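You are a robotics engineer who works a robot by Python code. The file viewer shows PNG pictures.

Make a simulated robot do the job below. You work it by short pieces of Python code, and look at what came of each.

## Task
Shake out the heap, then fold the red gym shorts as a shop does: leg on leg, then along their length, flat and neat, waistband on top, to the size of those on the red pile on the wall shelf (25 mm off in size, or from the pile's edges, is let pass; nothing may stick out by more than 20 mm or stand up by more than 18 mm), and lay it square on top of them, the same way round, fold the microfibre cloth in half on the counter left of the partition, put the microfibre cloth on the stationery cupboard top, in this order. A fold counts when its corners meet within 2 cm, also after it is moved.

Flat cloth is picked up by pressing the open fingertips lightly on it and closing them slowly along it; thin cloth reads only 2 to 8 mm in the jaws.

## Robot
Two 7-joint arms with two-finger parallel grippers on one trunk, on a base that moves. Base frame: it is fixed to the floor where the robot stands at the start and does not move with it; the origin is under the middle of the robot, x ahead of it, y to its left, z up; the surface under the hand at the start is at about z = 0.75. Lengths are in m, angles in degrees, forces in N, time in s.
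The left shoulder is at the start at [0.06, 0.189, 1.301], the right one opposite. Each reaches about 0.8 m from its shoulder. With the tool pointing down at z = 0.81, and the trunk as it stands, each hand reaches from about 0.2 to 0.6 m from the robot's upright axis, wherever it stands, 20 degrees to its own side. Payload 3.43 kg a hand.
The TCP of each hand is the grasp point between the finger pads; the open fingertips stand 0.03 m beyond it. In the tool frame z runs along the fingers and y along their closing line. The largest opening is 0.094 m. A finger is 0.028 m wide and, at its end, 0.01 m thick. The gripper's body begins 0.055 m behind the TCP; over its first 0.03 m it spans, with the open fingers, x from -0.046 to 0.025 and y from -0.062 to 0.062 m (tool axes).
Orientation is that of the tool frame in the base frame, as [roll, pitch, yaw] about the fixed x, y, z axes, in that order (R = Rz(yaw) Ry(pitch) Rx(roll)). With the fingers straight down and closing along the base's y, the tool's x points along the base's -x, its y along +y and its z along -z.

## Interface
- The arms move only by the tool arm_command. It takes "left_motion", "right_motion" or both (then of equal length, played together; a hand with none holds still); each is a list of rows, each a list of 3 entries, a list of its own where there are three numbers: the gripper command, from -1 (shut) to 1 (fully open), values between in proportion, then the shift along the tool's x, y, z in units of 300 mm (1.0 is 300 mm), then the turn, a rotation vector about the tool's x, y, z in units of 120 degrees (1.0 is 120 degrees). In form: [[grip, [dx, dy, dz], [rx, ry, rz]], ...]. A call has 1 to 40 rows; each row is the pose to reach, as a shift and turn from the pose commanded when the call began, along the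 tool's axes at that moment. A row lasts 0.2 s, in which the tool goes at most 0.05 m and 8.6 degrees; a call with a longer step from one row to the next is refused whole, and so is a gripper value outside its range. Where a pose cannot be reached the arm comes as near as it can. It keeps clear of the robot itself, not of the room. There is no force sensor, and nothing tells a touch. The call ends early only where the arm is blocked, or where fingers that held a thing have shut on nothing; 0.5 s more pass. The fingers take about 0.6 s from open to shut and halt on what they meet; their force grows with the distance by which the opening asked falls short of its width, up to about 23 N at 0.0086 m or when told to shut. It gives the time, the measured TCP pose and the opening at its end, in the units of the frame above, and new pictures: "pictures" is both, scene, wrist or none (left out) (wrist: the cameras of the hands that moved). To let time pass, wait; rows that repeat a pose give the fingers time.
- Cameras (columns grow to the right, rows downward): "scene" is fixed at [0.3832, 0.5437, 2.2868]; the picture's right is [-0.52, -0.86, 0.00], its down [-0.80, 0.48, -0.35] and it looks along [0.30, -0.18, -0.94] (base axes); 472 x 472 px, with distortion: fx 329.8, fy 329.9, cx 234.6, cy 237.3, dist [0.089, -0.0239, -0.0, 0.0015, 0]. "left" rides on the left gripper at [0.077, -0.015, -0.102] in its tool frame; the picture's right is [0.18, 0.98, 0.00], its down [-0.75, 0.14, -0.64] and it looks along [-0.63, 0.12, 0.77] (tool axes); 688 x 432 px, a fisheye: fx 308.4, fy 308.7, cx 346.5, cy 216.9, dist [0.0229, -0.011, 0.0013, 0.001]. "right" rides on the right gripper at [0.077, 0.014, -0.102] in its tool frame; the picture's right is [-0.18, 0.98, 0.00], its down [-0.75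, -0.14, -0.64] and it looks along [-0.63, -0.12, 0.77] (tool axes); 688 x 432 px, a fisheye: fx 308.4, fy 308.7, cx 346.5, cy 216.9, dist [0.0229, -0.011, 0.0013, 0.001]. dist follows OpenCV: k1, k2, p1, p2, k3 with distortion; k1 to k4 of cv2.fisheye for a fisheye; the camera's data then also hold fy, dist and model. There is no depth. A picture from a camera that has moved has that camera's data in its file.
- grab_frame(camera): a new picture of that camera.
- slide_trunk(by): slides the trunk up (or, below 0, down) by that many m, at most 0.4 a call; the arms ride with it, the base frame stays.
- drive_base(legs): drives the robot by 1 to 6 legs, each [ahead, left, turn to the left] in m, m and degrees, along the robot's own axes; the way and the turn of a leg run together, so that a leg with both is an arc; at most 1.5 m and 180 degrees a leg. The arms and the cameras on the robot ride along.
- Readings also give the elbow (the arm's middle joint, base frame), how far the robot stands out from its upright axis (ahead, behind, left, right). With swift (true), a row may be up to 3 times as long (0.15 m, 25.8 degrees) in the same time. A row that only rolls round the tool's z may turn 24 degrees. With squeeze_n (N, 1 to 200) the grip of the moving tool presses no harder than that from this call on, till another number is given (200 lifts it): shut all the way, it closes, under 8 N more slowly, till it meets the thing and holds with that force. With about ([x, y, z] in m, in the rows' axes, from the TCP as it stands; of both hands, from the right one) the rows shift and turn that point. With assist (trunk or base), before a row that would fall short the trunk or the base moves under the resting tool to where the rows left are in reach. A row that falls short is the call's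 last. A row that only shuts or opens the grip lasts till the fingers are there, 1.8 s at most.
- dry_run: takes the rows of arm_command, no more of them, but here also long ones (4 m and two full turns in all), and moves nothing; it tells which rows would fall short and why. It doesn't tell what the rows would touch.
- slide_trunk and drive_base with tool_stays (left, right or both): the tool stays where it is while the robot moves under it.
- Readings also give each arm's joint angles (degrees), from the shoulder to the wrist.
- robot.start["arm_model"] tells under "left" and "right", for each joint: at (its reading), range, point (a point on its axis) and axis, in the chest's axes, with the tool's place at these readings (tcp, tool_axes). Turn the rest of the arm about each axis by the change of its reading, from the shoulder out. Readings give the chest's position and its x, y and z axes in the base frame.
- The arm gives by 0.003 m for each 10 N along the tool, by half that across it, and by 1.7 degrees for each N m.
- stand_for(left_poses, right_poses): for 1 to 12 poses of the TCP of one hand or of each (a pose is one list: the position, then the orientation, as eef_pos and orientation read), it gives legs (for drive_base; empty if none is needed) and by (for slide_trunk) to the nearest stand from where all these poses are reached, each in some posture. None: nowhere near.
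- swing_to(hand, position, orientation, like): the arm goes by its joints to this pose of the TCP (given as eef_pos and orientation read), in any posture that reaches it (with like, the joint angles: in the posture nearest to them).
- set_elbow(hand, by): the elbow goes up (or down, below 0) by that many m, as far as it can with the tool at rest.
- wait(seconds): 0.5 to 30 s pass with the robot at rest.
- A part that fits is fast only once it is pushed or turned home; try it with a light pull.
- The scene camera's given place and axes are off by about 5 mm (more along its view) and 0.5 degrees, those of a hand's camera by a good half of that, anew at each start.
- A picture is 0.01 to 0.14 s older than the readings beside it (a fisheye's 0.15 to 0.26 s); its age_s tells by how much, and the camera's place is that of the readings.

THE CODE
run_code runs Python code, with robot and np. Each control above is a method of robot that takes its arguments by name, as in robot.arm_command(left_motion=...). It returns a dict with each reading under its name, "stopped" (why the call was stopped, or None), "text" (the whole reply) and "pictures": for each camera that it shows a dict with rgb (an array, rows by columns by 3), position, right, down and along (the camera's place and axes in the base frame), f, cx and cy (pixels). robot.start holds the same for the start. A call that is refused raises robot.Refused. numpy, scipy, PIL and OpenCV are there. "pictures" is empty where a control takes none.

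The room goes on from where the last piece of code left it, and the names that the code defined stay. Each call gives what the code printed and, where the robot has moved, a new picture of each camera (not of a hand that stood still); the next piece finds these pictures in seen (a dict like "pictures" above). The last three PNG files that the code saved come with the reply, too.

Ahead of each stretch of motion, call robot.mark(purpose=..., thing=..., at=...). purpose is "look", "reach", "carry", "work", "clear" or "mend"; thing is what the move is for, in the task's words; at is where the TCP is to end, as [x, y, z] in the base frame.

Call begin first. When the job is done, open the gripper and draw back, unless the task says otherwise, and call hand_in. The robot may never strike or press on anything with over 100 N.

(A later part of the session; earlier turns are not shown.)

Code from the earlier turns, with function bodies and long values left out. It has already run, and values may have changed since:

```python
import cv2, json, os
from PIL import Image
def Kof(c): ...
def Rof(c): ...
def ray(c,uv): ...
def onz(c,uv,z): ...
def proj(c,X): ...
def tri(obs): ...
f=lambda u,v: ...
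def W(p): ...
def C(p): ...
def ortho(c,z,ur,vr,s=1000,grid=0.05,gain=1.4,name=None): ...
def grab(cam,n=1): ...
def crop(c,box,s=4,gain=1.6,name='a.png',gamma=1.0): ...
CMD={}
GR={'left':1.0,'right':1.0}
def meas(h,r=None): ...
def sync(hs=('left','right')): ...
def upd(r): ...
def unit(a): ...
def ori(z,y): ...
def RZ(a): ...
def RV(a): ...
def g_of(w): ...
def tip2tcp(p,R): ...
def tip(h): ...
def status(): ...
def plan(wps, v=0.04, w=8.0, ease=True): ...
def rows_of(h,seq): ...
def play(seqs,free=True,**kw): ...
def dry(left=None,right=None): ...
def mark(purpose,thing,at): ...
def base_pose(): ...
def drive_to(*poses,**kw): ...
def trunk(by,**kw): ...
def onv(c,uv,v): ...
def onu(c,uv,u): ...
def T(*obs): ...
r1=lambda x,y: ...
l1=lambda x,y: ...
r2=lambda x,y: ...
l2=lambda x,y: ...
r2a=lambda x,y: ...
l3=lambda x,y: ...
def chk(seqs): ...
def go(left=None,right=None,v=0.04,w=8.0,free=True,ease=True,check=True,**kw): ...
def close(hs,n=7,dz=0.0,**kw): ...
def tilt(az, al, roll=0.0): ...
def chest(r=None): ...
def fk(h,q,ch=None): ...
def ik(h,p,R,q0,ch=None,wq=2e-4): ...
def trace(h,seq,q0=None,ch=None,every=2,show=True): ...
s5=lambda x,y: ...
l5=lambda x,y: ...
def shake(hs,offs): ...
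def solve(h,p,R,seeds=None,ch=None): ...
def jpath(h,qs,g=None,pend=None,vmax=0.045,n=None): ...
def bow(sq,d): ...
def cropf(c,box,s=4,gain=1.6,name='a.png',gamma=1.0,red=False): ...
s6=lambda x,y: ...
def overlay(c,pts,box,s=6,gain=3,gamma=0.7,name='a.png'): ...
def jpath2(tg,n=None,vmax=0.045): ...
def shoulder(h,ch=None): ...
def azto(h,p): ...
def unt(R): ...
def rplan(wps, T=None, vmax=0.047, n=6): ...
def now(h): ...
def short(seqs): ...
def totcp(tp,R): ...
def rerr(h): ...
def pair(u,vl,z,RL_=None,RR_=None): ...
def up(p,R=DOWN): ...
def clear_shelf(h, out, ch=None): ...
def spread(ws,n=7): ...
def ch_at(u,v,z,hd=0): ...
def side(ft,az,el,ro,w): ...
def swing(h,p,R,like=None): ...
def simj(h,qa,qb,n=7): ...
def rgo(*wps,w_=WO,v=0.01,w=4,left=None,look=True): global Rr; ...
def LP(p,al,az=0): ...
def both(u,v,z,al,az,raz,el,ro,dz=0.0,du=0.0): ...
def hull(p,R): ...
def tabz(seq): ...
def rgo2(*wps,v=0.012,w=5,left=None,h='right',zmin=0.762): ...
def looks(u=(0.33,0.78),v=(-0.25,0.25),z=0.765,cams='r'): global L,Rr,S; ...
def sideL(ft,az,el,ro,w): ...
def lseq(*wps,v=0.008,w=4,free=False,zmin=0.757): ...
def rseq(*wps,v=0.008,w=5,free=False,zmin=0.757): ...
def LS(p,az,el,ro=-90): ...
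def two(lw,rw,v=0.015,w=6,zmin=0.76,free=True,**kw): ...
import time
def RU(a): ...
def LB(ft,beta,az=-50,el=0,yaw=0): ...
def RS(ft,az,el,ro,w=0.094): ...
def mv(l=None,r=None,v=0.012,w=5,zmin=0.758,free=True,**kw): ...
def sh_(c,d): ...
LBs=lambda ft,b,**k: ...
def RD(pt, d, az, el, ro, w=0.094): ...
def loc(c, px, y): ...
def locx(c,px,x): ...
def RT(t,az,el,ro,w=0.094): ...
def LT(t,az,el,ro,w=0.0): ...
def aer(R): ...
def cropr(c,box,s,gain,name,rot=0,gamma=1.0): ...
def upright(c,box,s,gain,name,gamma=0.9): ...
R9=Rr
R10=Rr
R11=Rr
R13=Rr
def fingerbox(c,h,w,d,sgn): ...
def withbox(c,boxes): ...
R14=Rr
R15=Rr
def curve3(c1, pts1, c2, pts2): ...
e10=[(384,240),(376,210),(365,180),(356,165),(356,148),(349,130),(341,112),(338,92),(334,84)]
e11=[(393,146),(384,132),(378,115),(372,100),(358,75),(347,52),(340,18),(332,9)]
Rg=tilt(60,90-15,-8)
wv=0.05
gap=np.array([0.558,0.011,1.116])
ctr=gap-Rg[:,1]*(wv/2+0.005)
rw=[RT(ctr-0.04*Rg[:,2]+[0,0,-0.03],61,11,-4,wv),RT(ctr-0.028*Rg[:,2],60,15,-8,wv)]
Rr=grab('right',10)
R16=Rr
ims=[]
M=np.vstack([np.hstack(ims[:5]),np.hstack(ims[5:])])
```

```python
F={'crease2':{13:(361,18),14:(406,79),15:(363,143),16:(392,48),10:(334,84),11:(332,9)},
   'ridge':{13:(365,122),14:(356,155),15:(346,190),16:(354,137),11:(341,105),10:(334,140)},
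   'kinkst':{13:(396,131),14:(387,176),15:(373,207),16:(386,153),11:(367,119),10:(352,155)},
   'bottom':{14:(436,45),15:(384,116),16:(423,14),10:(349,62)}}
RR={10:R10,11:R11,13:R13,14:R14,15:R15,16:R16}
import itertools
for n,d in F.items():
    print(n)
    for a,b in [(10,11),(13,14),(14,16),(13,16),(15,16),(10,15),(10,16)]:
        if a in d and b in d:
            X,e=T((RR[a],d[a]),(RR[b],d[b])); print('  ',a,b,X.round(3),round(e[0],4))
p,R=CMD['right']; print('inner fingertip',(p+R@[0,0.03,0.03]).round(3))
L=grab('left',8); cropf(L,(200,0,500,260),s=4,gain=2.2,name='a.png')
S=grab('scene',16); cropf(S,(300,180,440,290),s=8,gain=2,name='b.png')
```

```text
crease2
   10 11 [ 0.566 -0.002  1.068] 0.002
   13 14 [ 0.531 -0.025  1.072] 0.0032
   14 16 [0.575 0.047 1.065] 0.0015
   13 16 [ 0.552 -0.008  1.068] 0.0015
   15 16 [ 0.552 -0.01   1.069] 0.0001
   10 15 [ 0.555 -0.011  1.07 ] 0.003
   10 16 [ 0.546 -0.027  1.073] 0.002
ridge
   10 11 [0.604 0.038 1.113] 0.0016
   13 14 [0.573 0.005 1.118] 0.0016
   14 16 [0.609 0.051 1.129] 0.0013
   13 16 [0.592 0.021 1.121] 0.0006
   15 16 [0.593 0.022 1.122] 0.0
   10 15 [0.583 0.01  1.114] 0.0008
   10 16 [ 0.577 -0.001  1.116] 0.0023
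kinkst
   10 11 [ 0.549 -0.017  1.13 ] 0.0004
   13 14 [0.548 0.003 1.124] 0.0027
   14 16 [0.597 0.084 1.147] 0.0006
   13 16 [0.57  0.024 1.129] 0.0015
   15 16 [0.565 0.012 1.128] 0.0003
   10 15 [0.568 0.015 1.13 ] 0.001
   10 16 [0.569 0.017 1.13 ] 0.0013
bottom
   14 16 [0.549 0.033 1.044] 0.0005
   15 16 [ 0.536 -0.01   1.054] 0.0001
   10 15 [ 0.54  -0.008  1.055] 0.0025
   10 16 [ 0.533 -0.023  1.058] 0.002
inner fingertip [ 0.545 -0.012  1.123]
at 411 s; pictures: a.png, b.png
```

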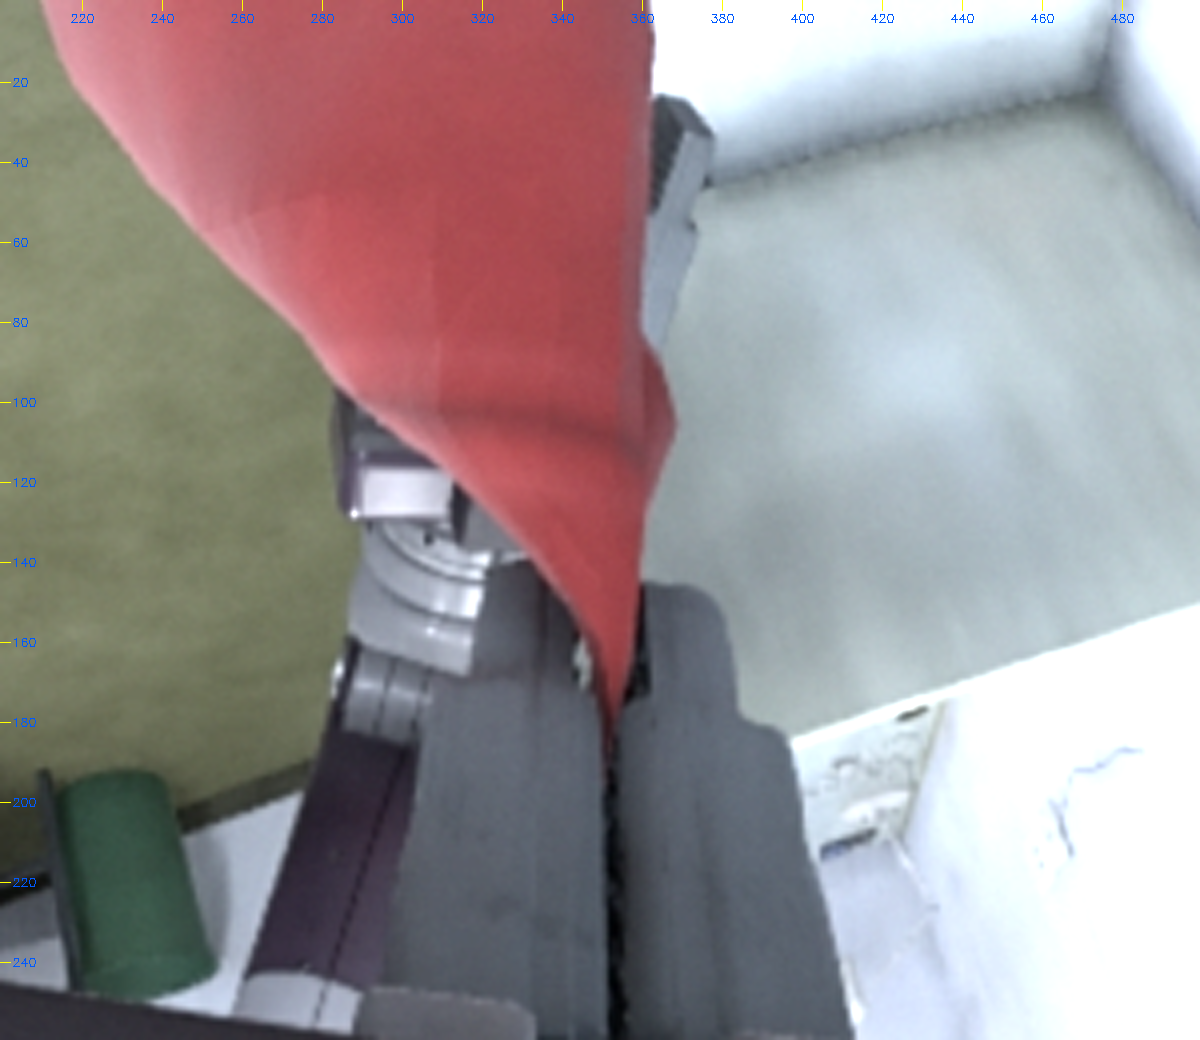

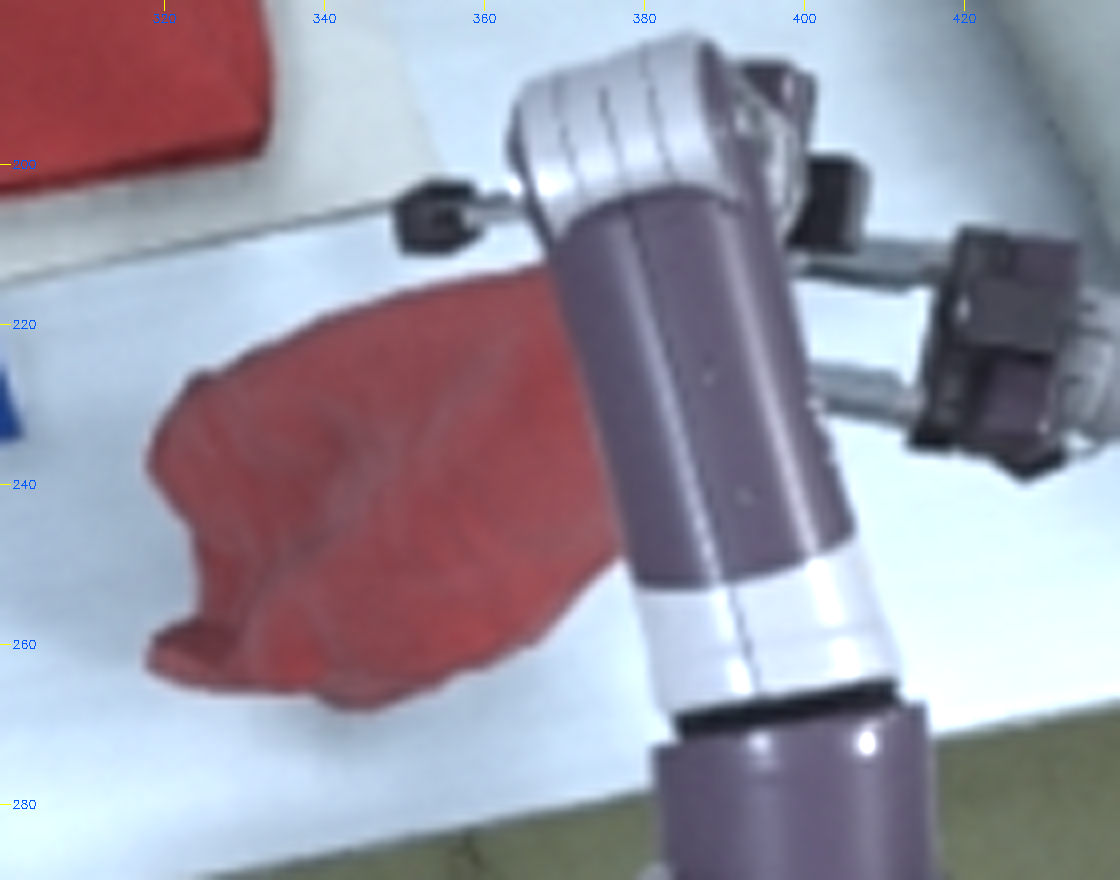

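```python
for n,a,b in [('edge top',(393,213),(420,147)),('edge mid',(384,193),(412,122)),('edge low',(378,175),(406,98)),('edge lower',(375,157),(403,62)),('inner fold top',(386,178),(420,131)),('near stitch',(448,155),(484,100))]:
    X,e=T((R15,a),(R16,b)); print(n,X.round(3),np.round(e,4))
for o in curve3(R16,[(421,172),(432,150),(435,125),(428,97),(412,84)],R10,[(378,180),(375,170),(377,155),(374,135),(368,118),(356,106)]): print(o)
for o in curve3(R16,[(420,147),(412,122),(406,98),(403,62)],R9,[(404,260),(399,215),(392,190),(387,170),(380,150),(377,135),(373,127)]): print(o)
```

```text
edge top [ 0.539 -0.007  1.117] [0.0006 0.0006]
edge mid [ 0.545 -0.003  1.106] [0.001 0.001]
edge low [ 0.549 -0.002  1.094] [0.0006 0.0006]
edge lower [ 0.545 -0.013  1.077] [0.0008 0.0008]
inner fold top [0.555 0.029 1.114] [0.0049 0.0049]
near stitch [0.514 0.037 1.095] [0.0002 0.0002]
((421, 172), array([0.544, 0.013, 1.137]), array([376., 159.]), 0.0)
((432, 150), array([ 0.534, -0.004,  1.119]), array([374., 138.]), 0.0001)
((435, 125), array([ 0.527, -0.024,  1.104]), array([366., 116.]), 0.0)
((428, 97), array([ 0.531, -0.026,  1.094]), array([356., 106.]), 0.0021)
((412, 84), array([0.548, 0.003, 1.089]), array([356., 106.]), 0.002)
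((420, 147), array([0.558, 0.056, 1.132]), array([391., 188.]), 0.0001)
((412, 122), array([0.558, 0.035, 1.112]), array([387., 170.]), 0.0)
((406, 98), array([0.56 , 0.029, 1.096]), array([382., 156.]), 0.0002)
((403, 62), array([0.562, 0.031, 1.074]), array([377., 136.]), 0.0)
at 411 s; pictures: none, as the robot has not moved
```

```python
Rg=tilt(48,90-12,-15); wv=0.05
gap=np.array([0.541,-0.005,1.113])+Rg[:,1]*0.0105
ctr=gap-Rg[:,1]*(wv/2+0.005)
p,R=CMD['right']
rw=[(p-0.022*R[:,2],R,GR['right']),RT(ctr-0.022*Rg[:,2],48,12,-15,wv),RT(ctr+0.004*Rg[:,2],48,12,-15,wv)]
mark('mend','red gym shorts',rw[-1][0])
r=mv(None,rw,v=0.011,w=5)
Rr=grab('right',10); R17=Rr
upright(withbox(Rr,[fingerbox(Rr,'right',wv,0.02,1)]),(240,0,540,290),4.5,3.4,'a.png')
```

```text
w 0.0065 0.0505 qL [-1.8, 10.2, -15.1, 84.0, -143.2, -90.4, 69.2] qR [5.1, -4.8, 25.3, 136.8, -59.3, -65.0, 5.0] tabz 1.038
at 414 s; pictures: scene, right, a.png
```

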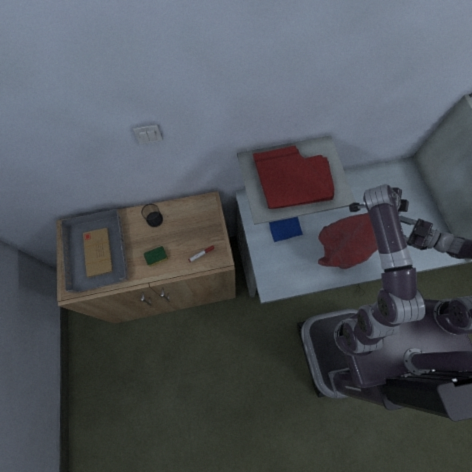

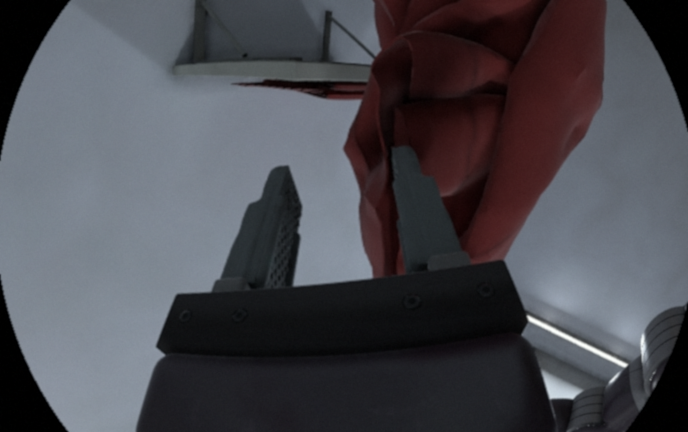

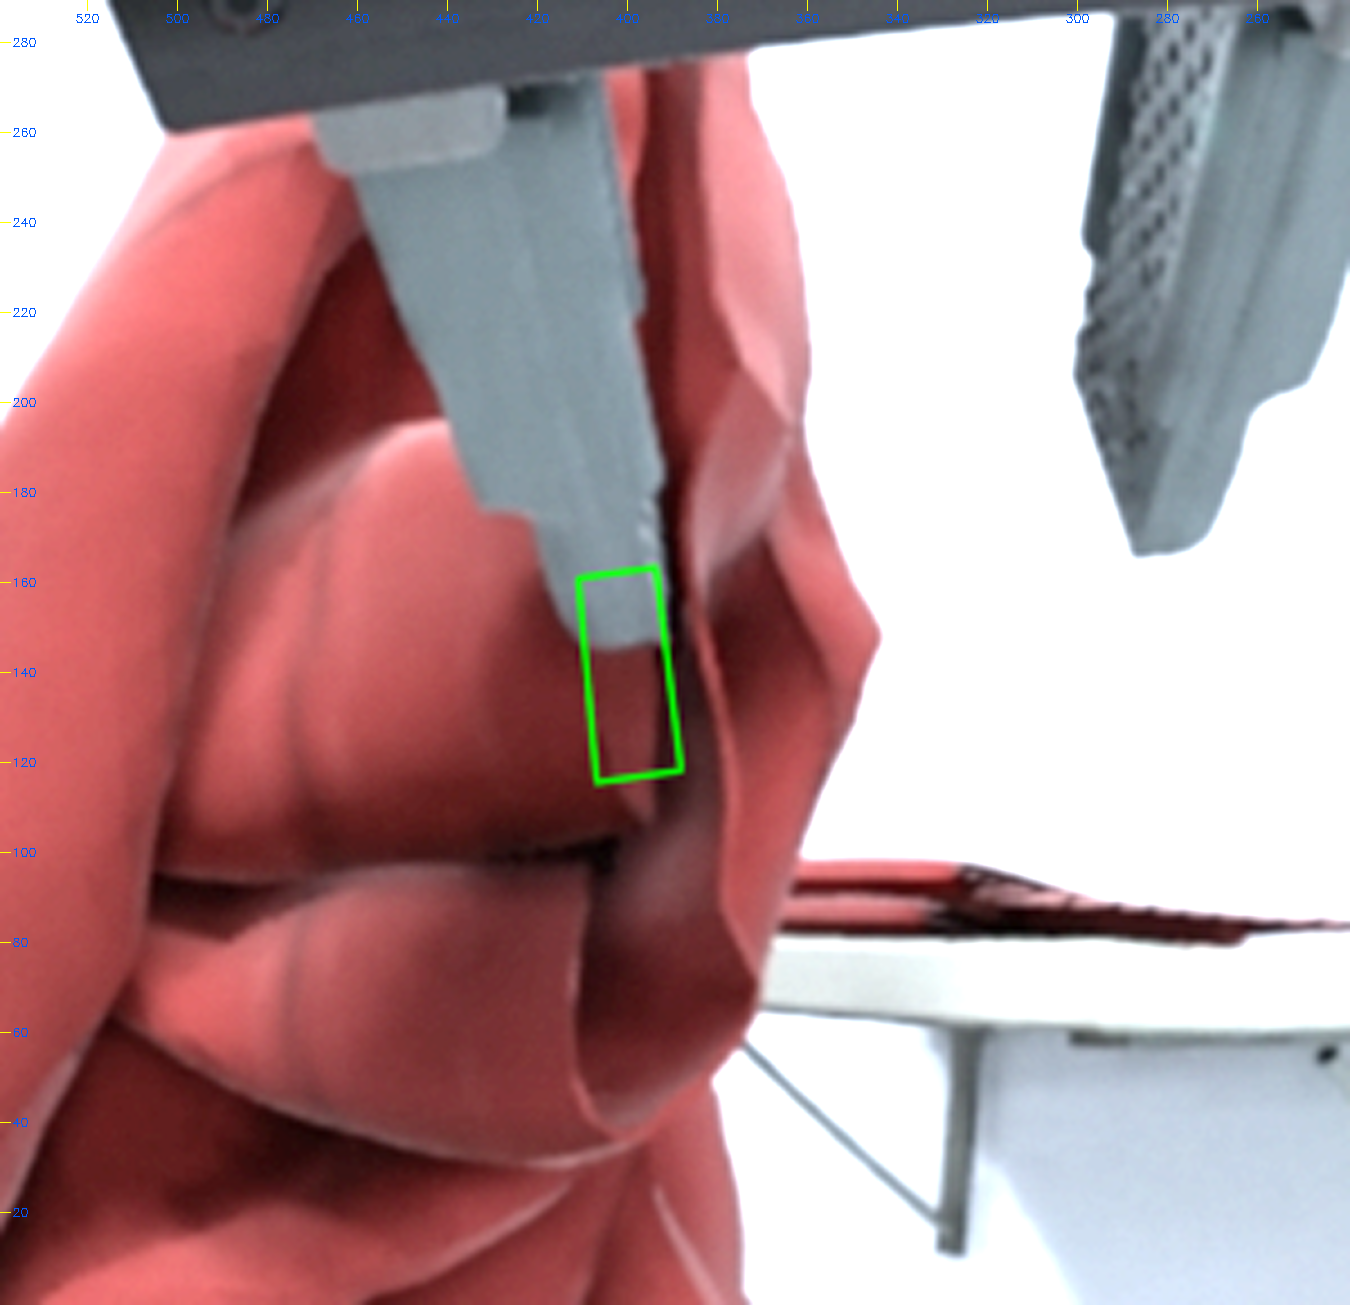

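```python
c3=ctr-Rg[:,1]*0.006+np.array([0,0,0.003])
c4=ctr-Rg[:,1]*0.010+np.array([0,0,0.010])
rw=[RT(c3+0.012*Rg[:,2],48,12,-15,wv),RT(c4+0.036*Rg[:,2],48,12,-12,wv)]
mark('mend','red gym shorts',rw[-1][0])
r=mv(None,rw,v=0.008,w=5)
Rr=grab('right',10); R18=Rr
upright(Rr,(240,0,540,290),4.5,3.4,'a.png')
```

```text
w 0.0065 0.0505 qL [-1.8, 10.2, -15.1, 84.0, -143.2, -90.4, 69.2] qR [0.4, -1.3, 23.9, 131.8, -55.0, -61.8, 8.9] tabz 1.039
at 417 s; pictures: scene, right, a.png
```

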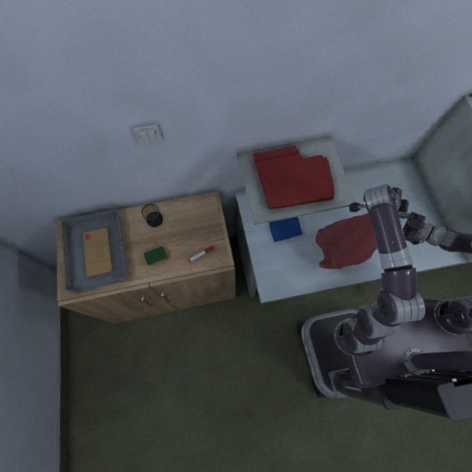

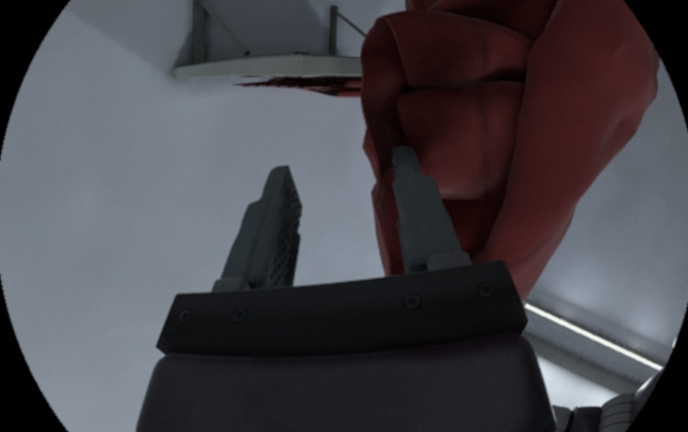

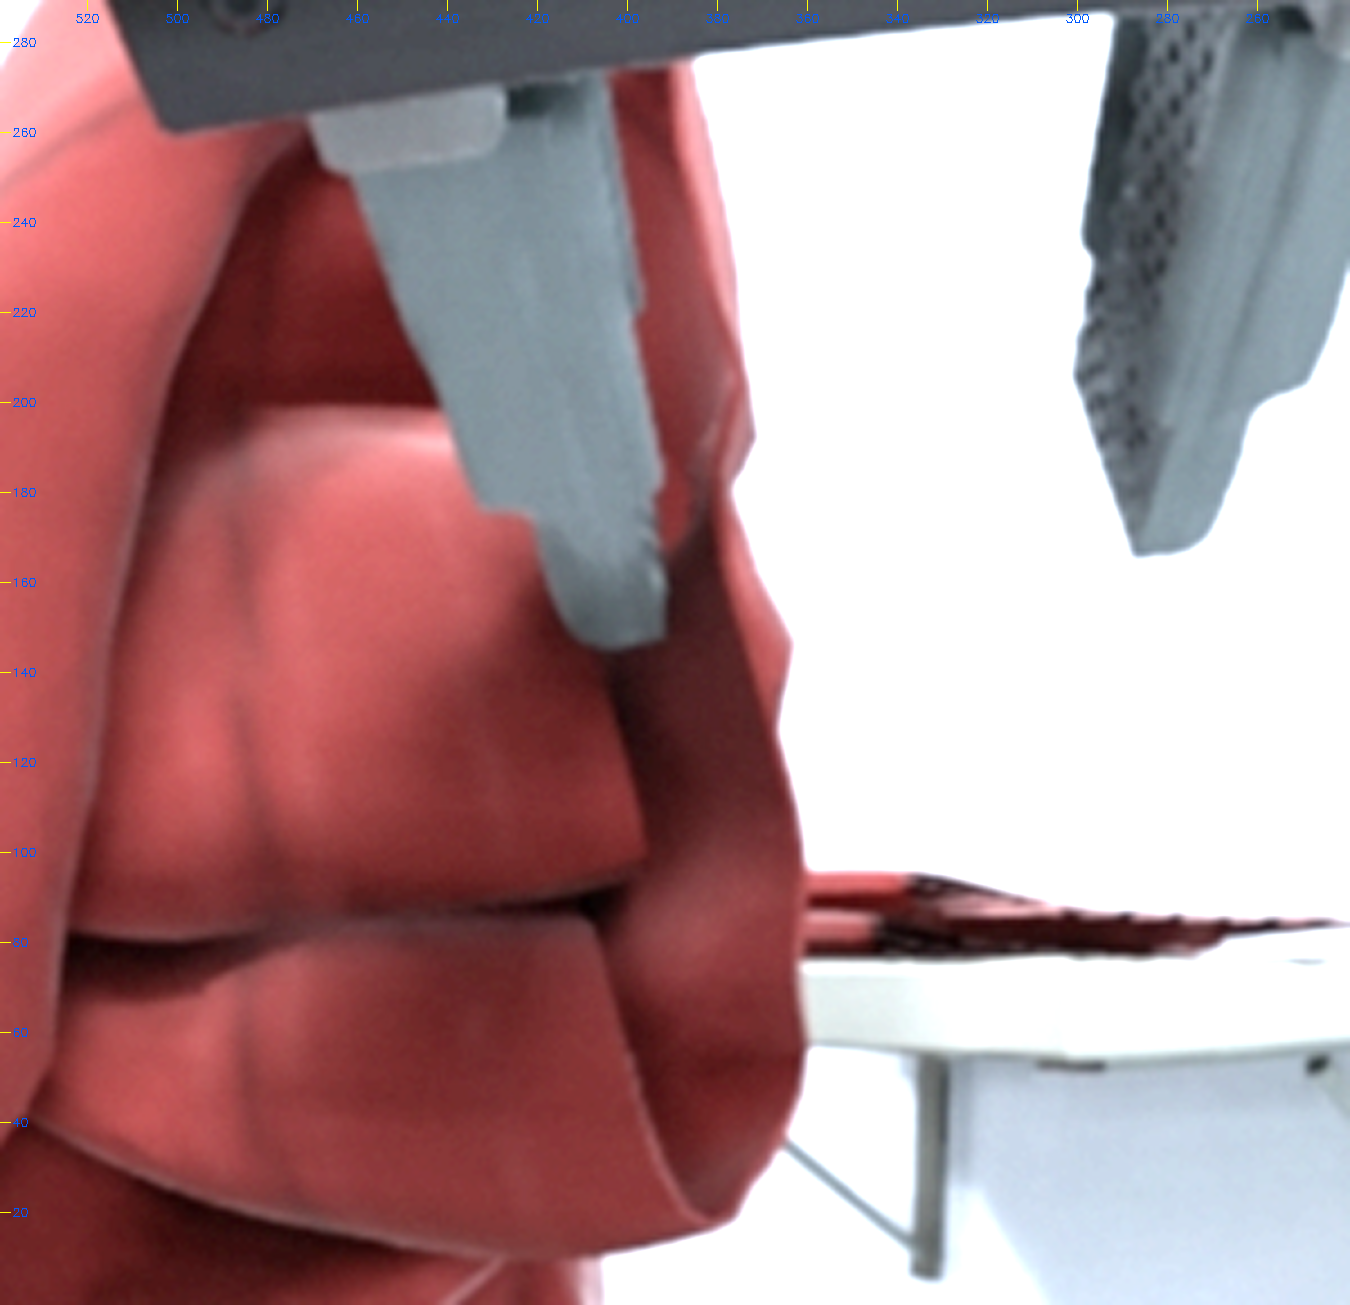

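```python
p,R=CMD['right']; g0=GR['right']; n=6
seq={'right':[(p+R@[0,0.019*(i+1)/n,0.004*(i+1)/n],R,g0+(-1-g0)*(i+1)/n) for i in range(n)]}
seq['right']+= [seq['right'][-1]]
mark('mend','red gym shorts',seq['right'][-1][0])
r=play(seq); print(r['stopped'],r['right_grip_width'])
Rr=grab('right',10); R19=Rr
upright(Rr,(240,0,540,290),4.5,3.4,'a.png')
```

```text
None 0.0023
at 420 s; pictures: scene, right, a.png
```

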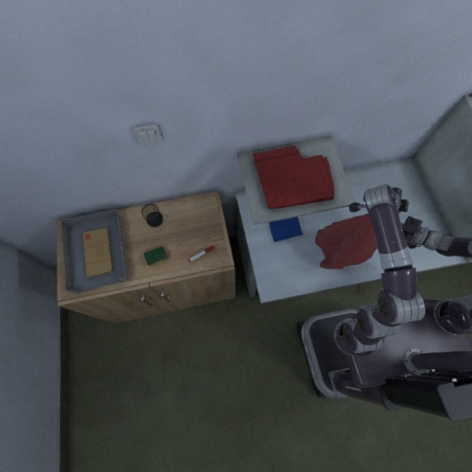

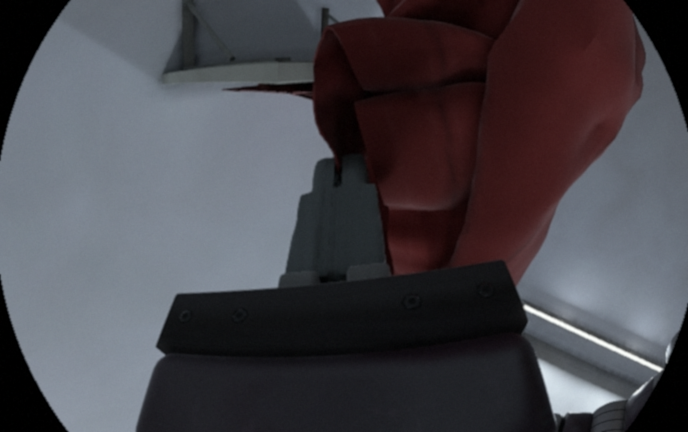

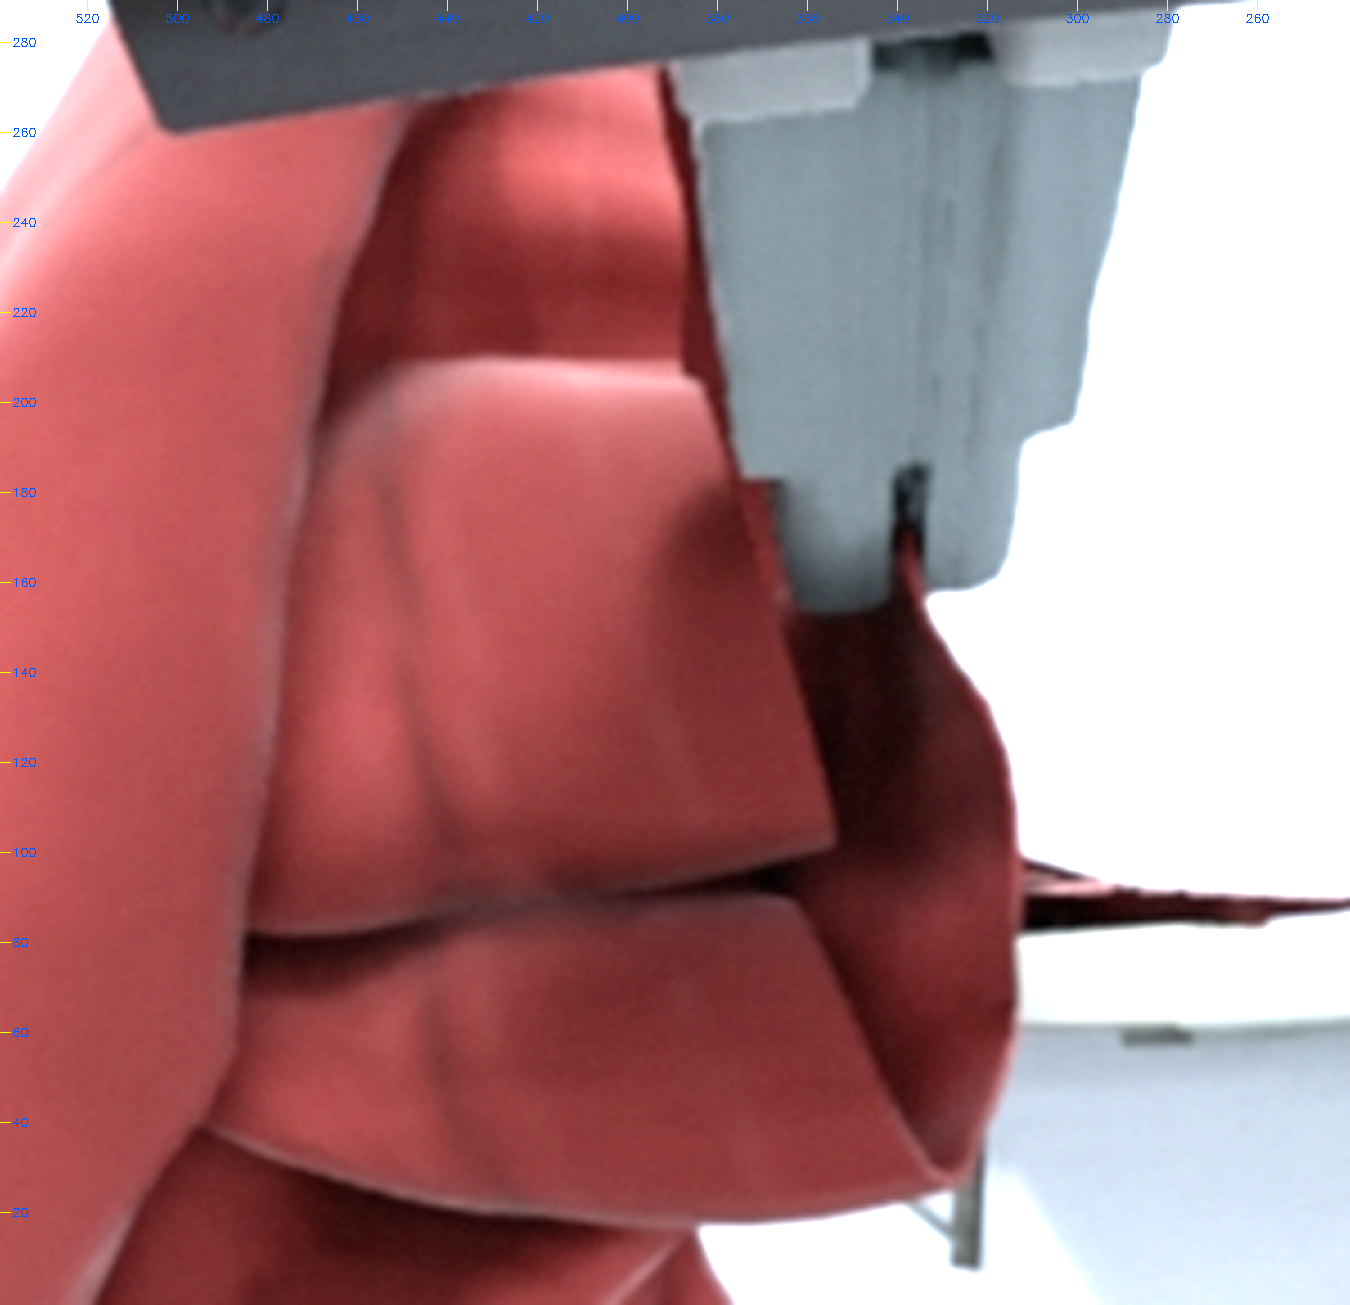

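```python
rw=[RT((0.585,-0.03,1.17),47,25,-8,0),RT((0.595,-0.08,1.235),46,48,0,0),RT((0.60,-0.10,1.26),45,62,0,0)]
lw=[LT((0.53,0.06,1.31),-76,50,32),LT((0.53,0.05,1.24),-70,44,18),LT((0.525,0.04,1.17),-64,40,5)]
s=plan({'left':lw,'right':rw},v=0.02,w=6); tr=trace('left',s['left'],every=4); tr=trace('right',s['right'],every=4)
mark('mend','red gym shorts',rw[-1][0])
r=mv(lw,rw,v=0.02,w=6)
looks(u=(0.25,0.8),v=(-0.3,0.3),z=1.0,cams='lr')
```

```text
0 [  -2.   10.  -15.   84. -143.  -90.   70.] err 0.000 0.0 elb [0.24 0.21 1.43] wr [0.5  0.2  1.51]
4 [  -1.    6.  -12.   94. -140.  -82.   75.] err 0.000 0.0 elb [0.22 0.21 1.43] wr [0.49 0.21 1.48]
8 [  -1.   -2.   -5.  115. -129.  -61.   77.] err 0.000 0.0 elb [0.2  0.21 1.43] wr [0.47 0.21 1.38]
11 [  -3.   -5.   -0.  126. -119.  -50.   75.] err 0.000 0.0 elb [0.2  0.21 1.43] wr [0.45 0.2  1.32]
0 [ -2.  -3.  23. 134. -53. -59.  10.] err 0.000 0.0 elb [ 0.27 -0.16  1.4 ] wr [ 0.42 -0.16  1.18]
4 [   6.   -5.    3.  127. -100.  -44.   64.] err 0.000 0.0 elb [ 0.21 -0.17  1.43] wr [ 0.45 -0.19  1.3 ]
8 [   5.    4.   -9.  102. -147.  -61.  119.] err 0.000 0.0 elb [ 0.22 -0.17  1.43] wr [ 0.5  -0.19  1.43]
11 [   3.   11.  -12.   90. -159.  -73.  130.] err 0.000 0.0 elb [ 0.25 -0.17  1.43] wr [ 0.52 -0.18  1.47]
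w 0.0065 0.0023 qL [-2.4, -6.1, 0.6, 126.0, -117.7, -50.0, 75.0] qR [2.2, 11.0, -13.3, 91.1, -158.9, -72.7, 129.8] tabz 1.048
at 427 s; pictures: scene, right, left, b.png, a.png, c.png
```

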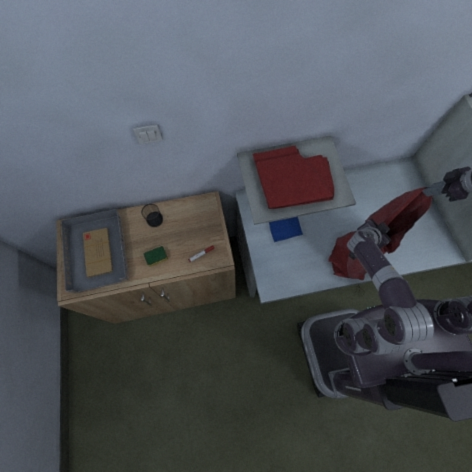

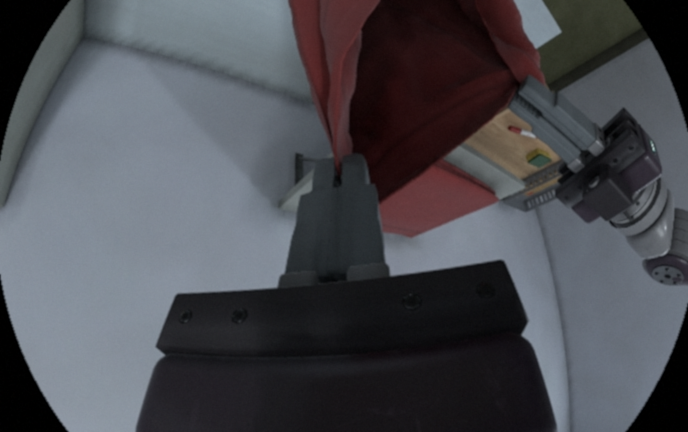

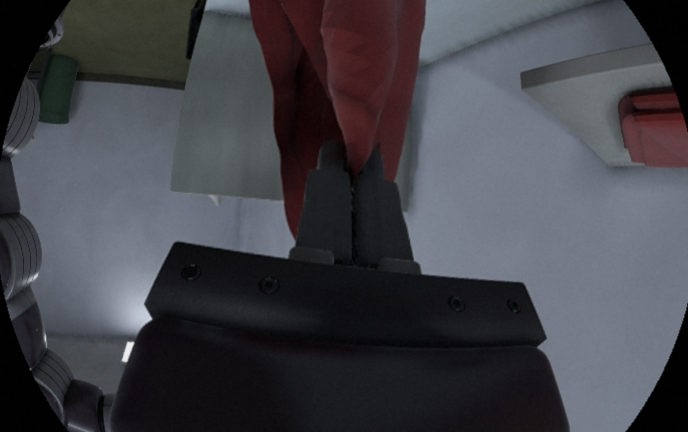

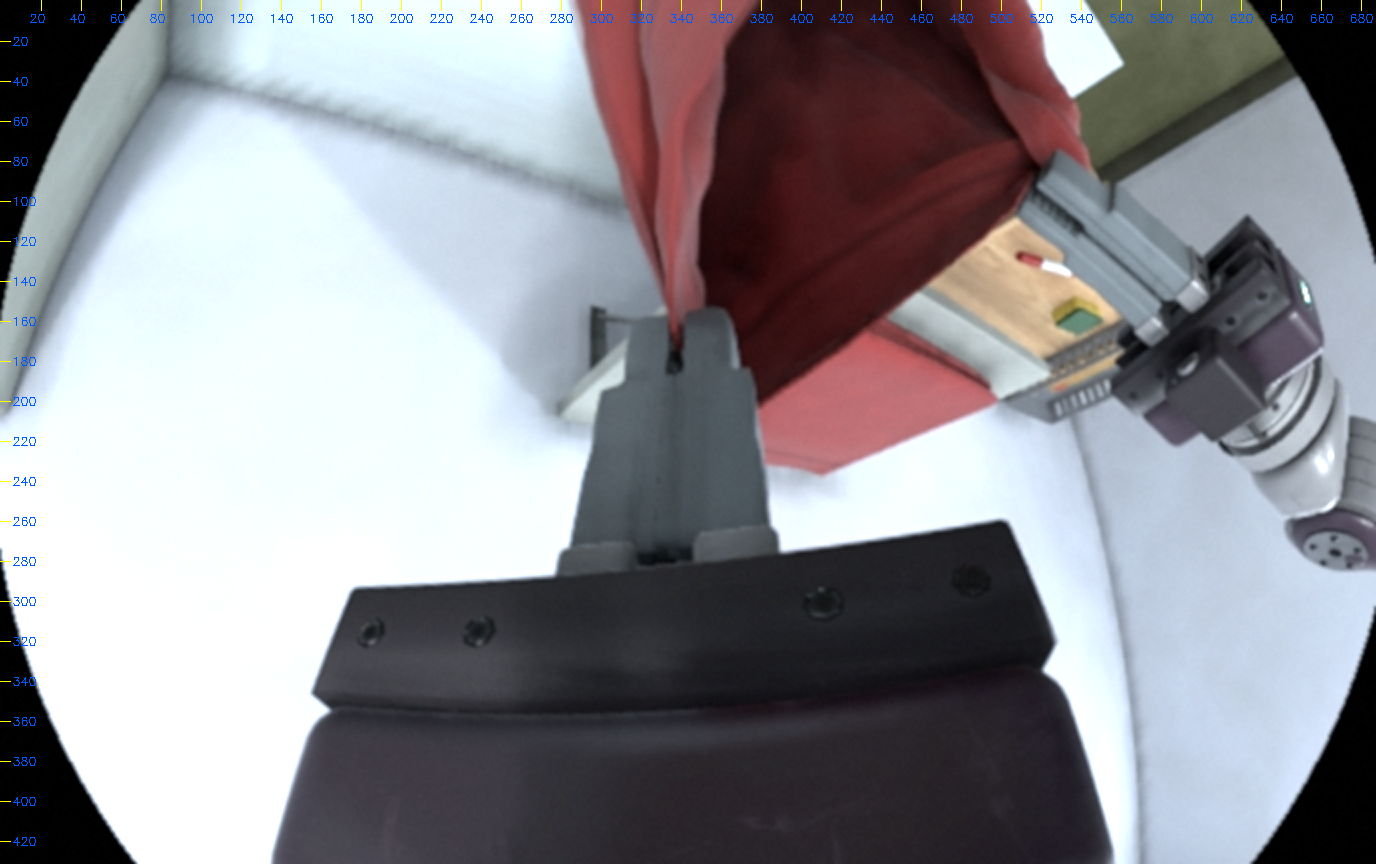

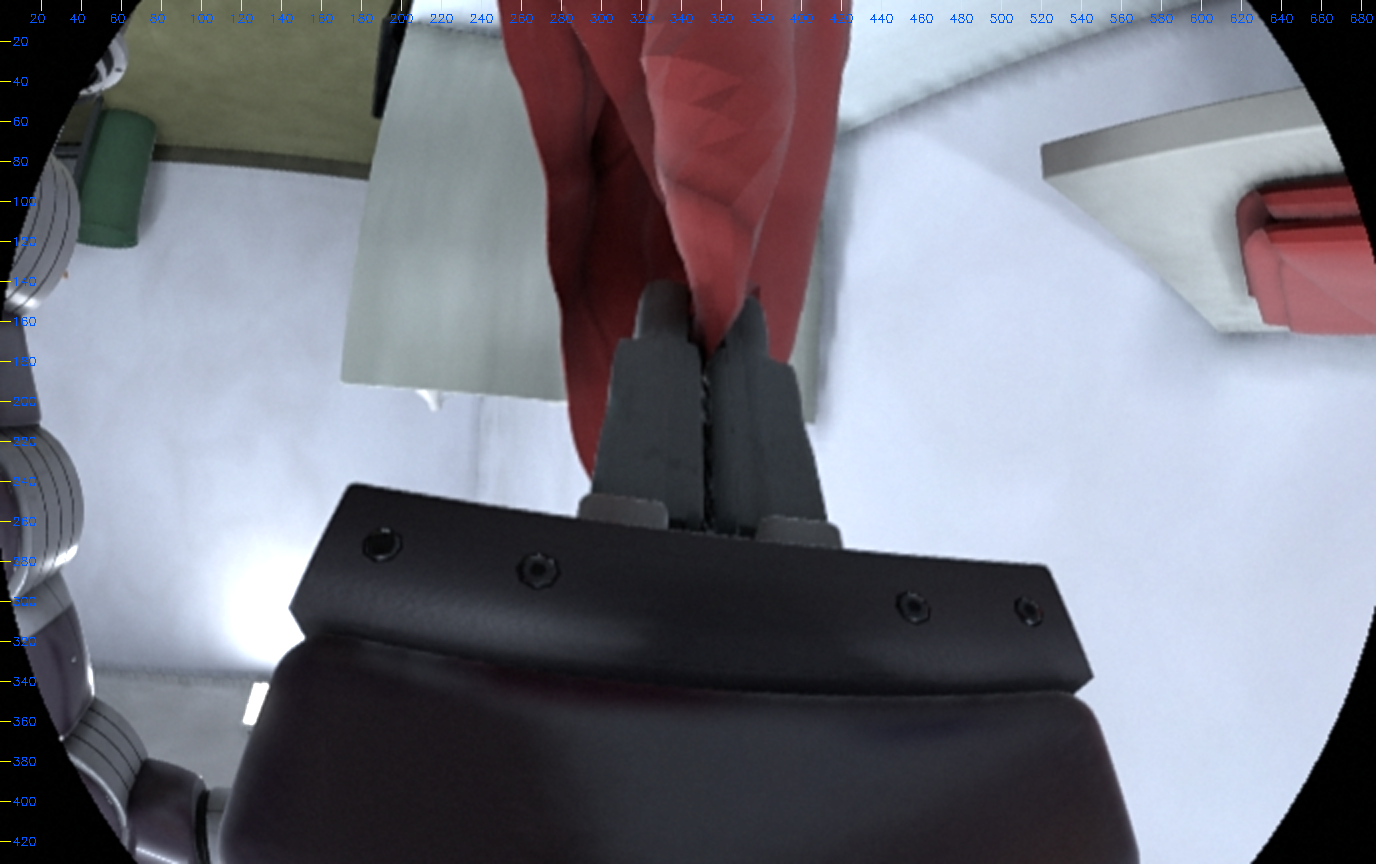

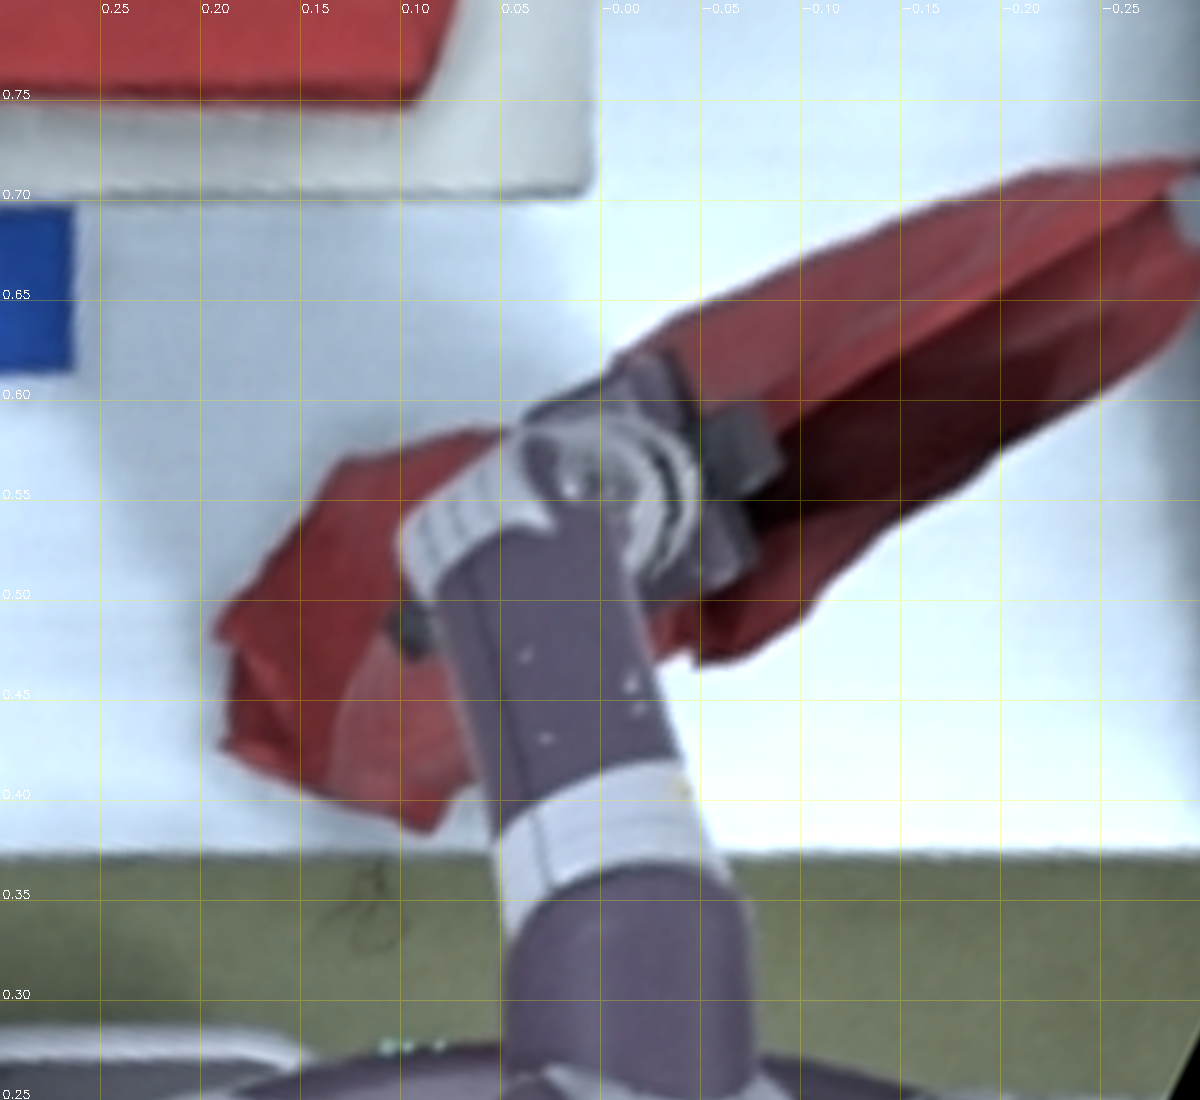

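```python
lw=[LT((0.545,-0.01,1.10),-62,36,0),LT((0.545,-0.01,1.097),-62,36,0,0.04),LT((0.52,0.04,1.11),-62,32,0,0.06),LT((0.50,0.10,1.05),-60,26,0,0.07)]
s=plan({'left':lw},v=[0.025,0.001,0.02,0.025],w=6); tr=trace('left',s['left'],every=4); print(short(s))
mark('mend','red gym shorts',lw[-1][0])
r=play(s); print(r['stopped'],r['left_grip_width'],r['right_grip_width'])
L=grab('left',4); time.sleep(1.0); L=grab('left',10); L20=L
upright(L,(180,0,520,290),4,3.0,'a.png')
S=grab('scene',10); cropf(S,(300,160,472,300),s=7,gain=2,name='b.png')
```

```text
0 [  -4.   -5.    2.  126. -115.  -48.   73.] err 0.000 0.0 elb [0.2  0.21 1.43] wr [0.45 0.19 1.31]
4 [-12.  -0.  12. 127. -90. -39.  55.] err 0.000 0.0 elb [0.25 0.2  1.42] wr [0.46 0.16 1.24]
8 [ -4.  -4.  13. 131. -92. -46.  51.] err 0.000 0.0 elb [0.23 0.21 1.42] wr [0.44 0.2  1.24]
12 [ 17.  -2.  24. 136. -89. -61.  25.] err 0.000 0.0 elb [0.27 0.24 1.4 ] wr [0.4  0.28 1.16]
13 [ 19.  -1.  26. 136. -89. -62.  21.] err 0.000 0.0 elb [0.28 0.24 1.4 ] wr [0.39 0.28 1.15]
[]
None 0.0695 0.0023
at 432 s; pictures: scene, left, a.png, b.png
```

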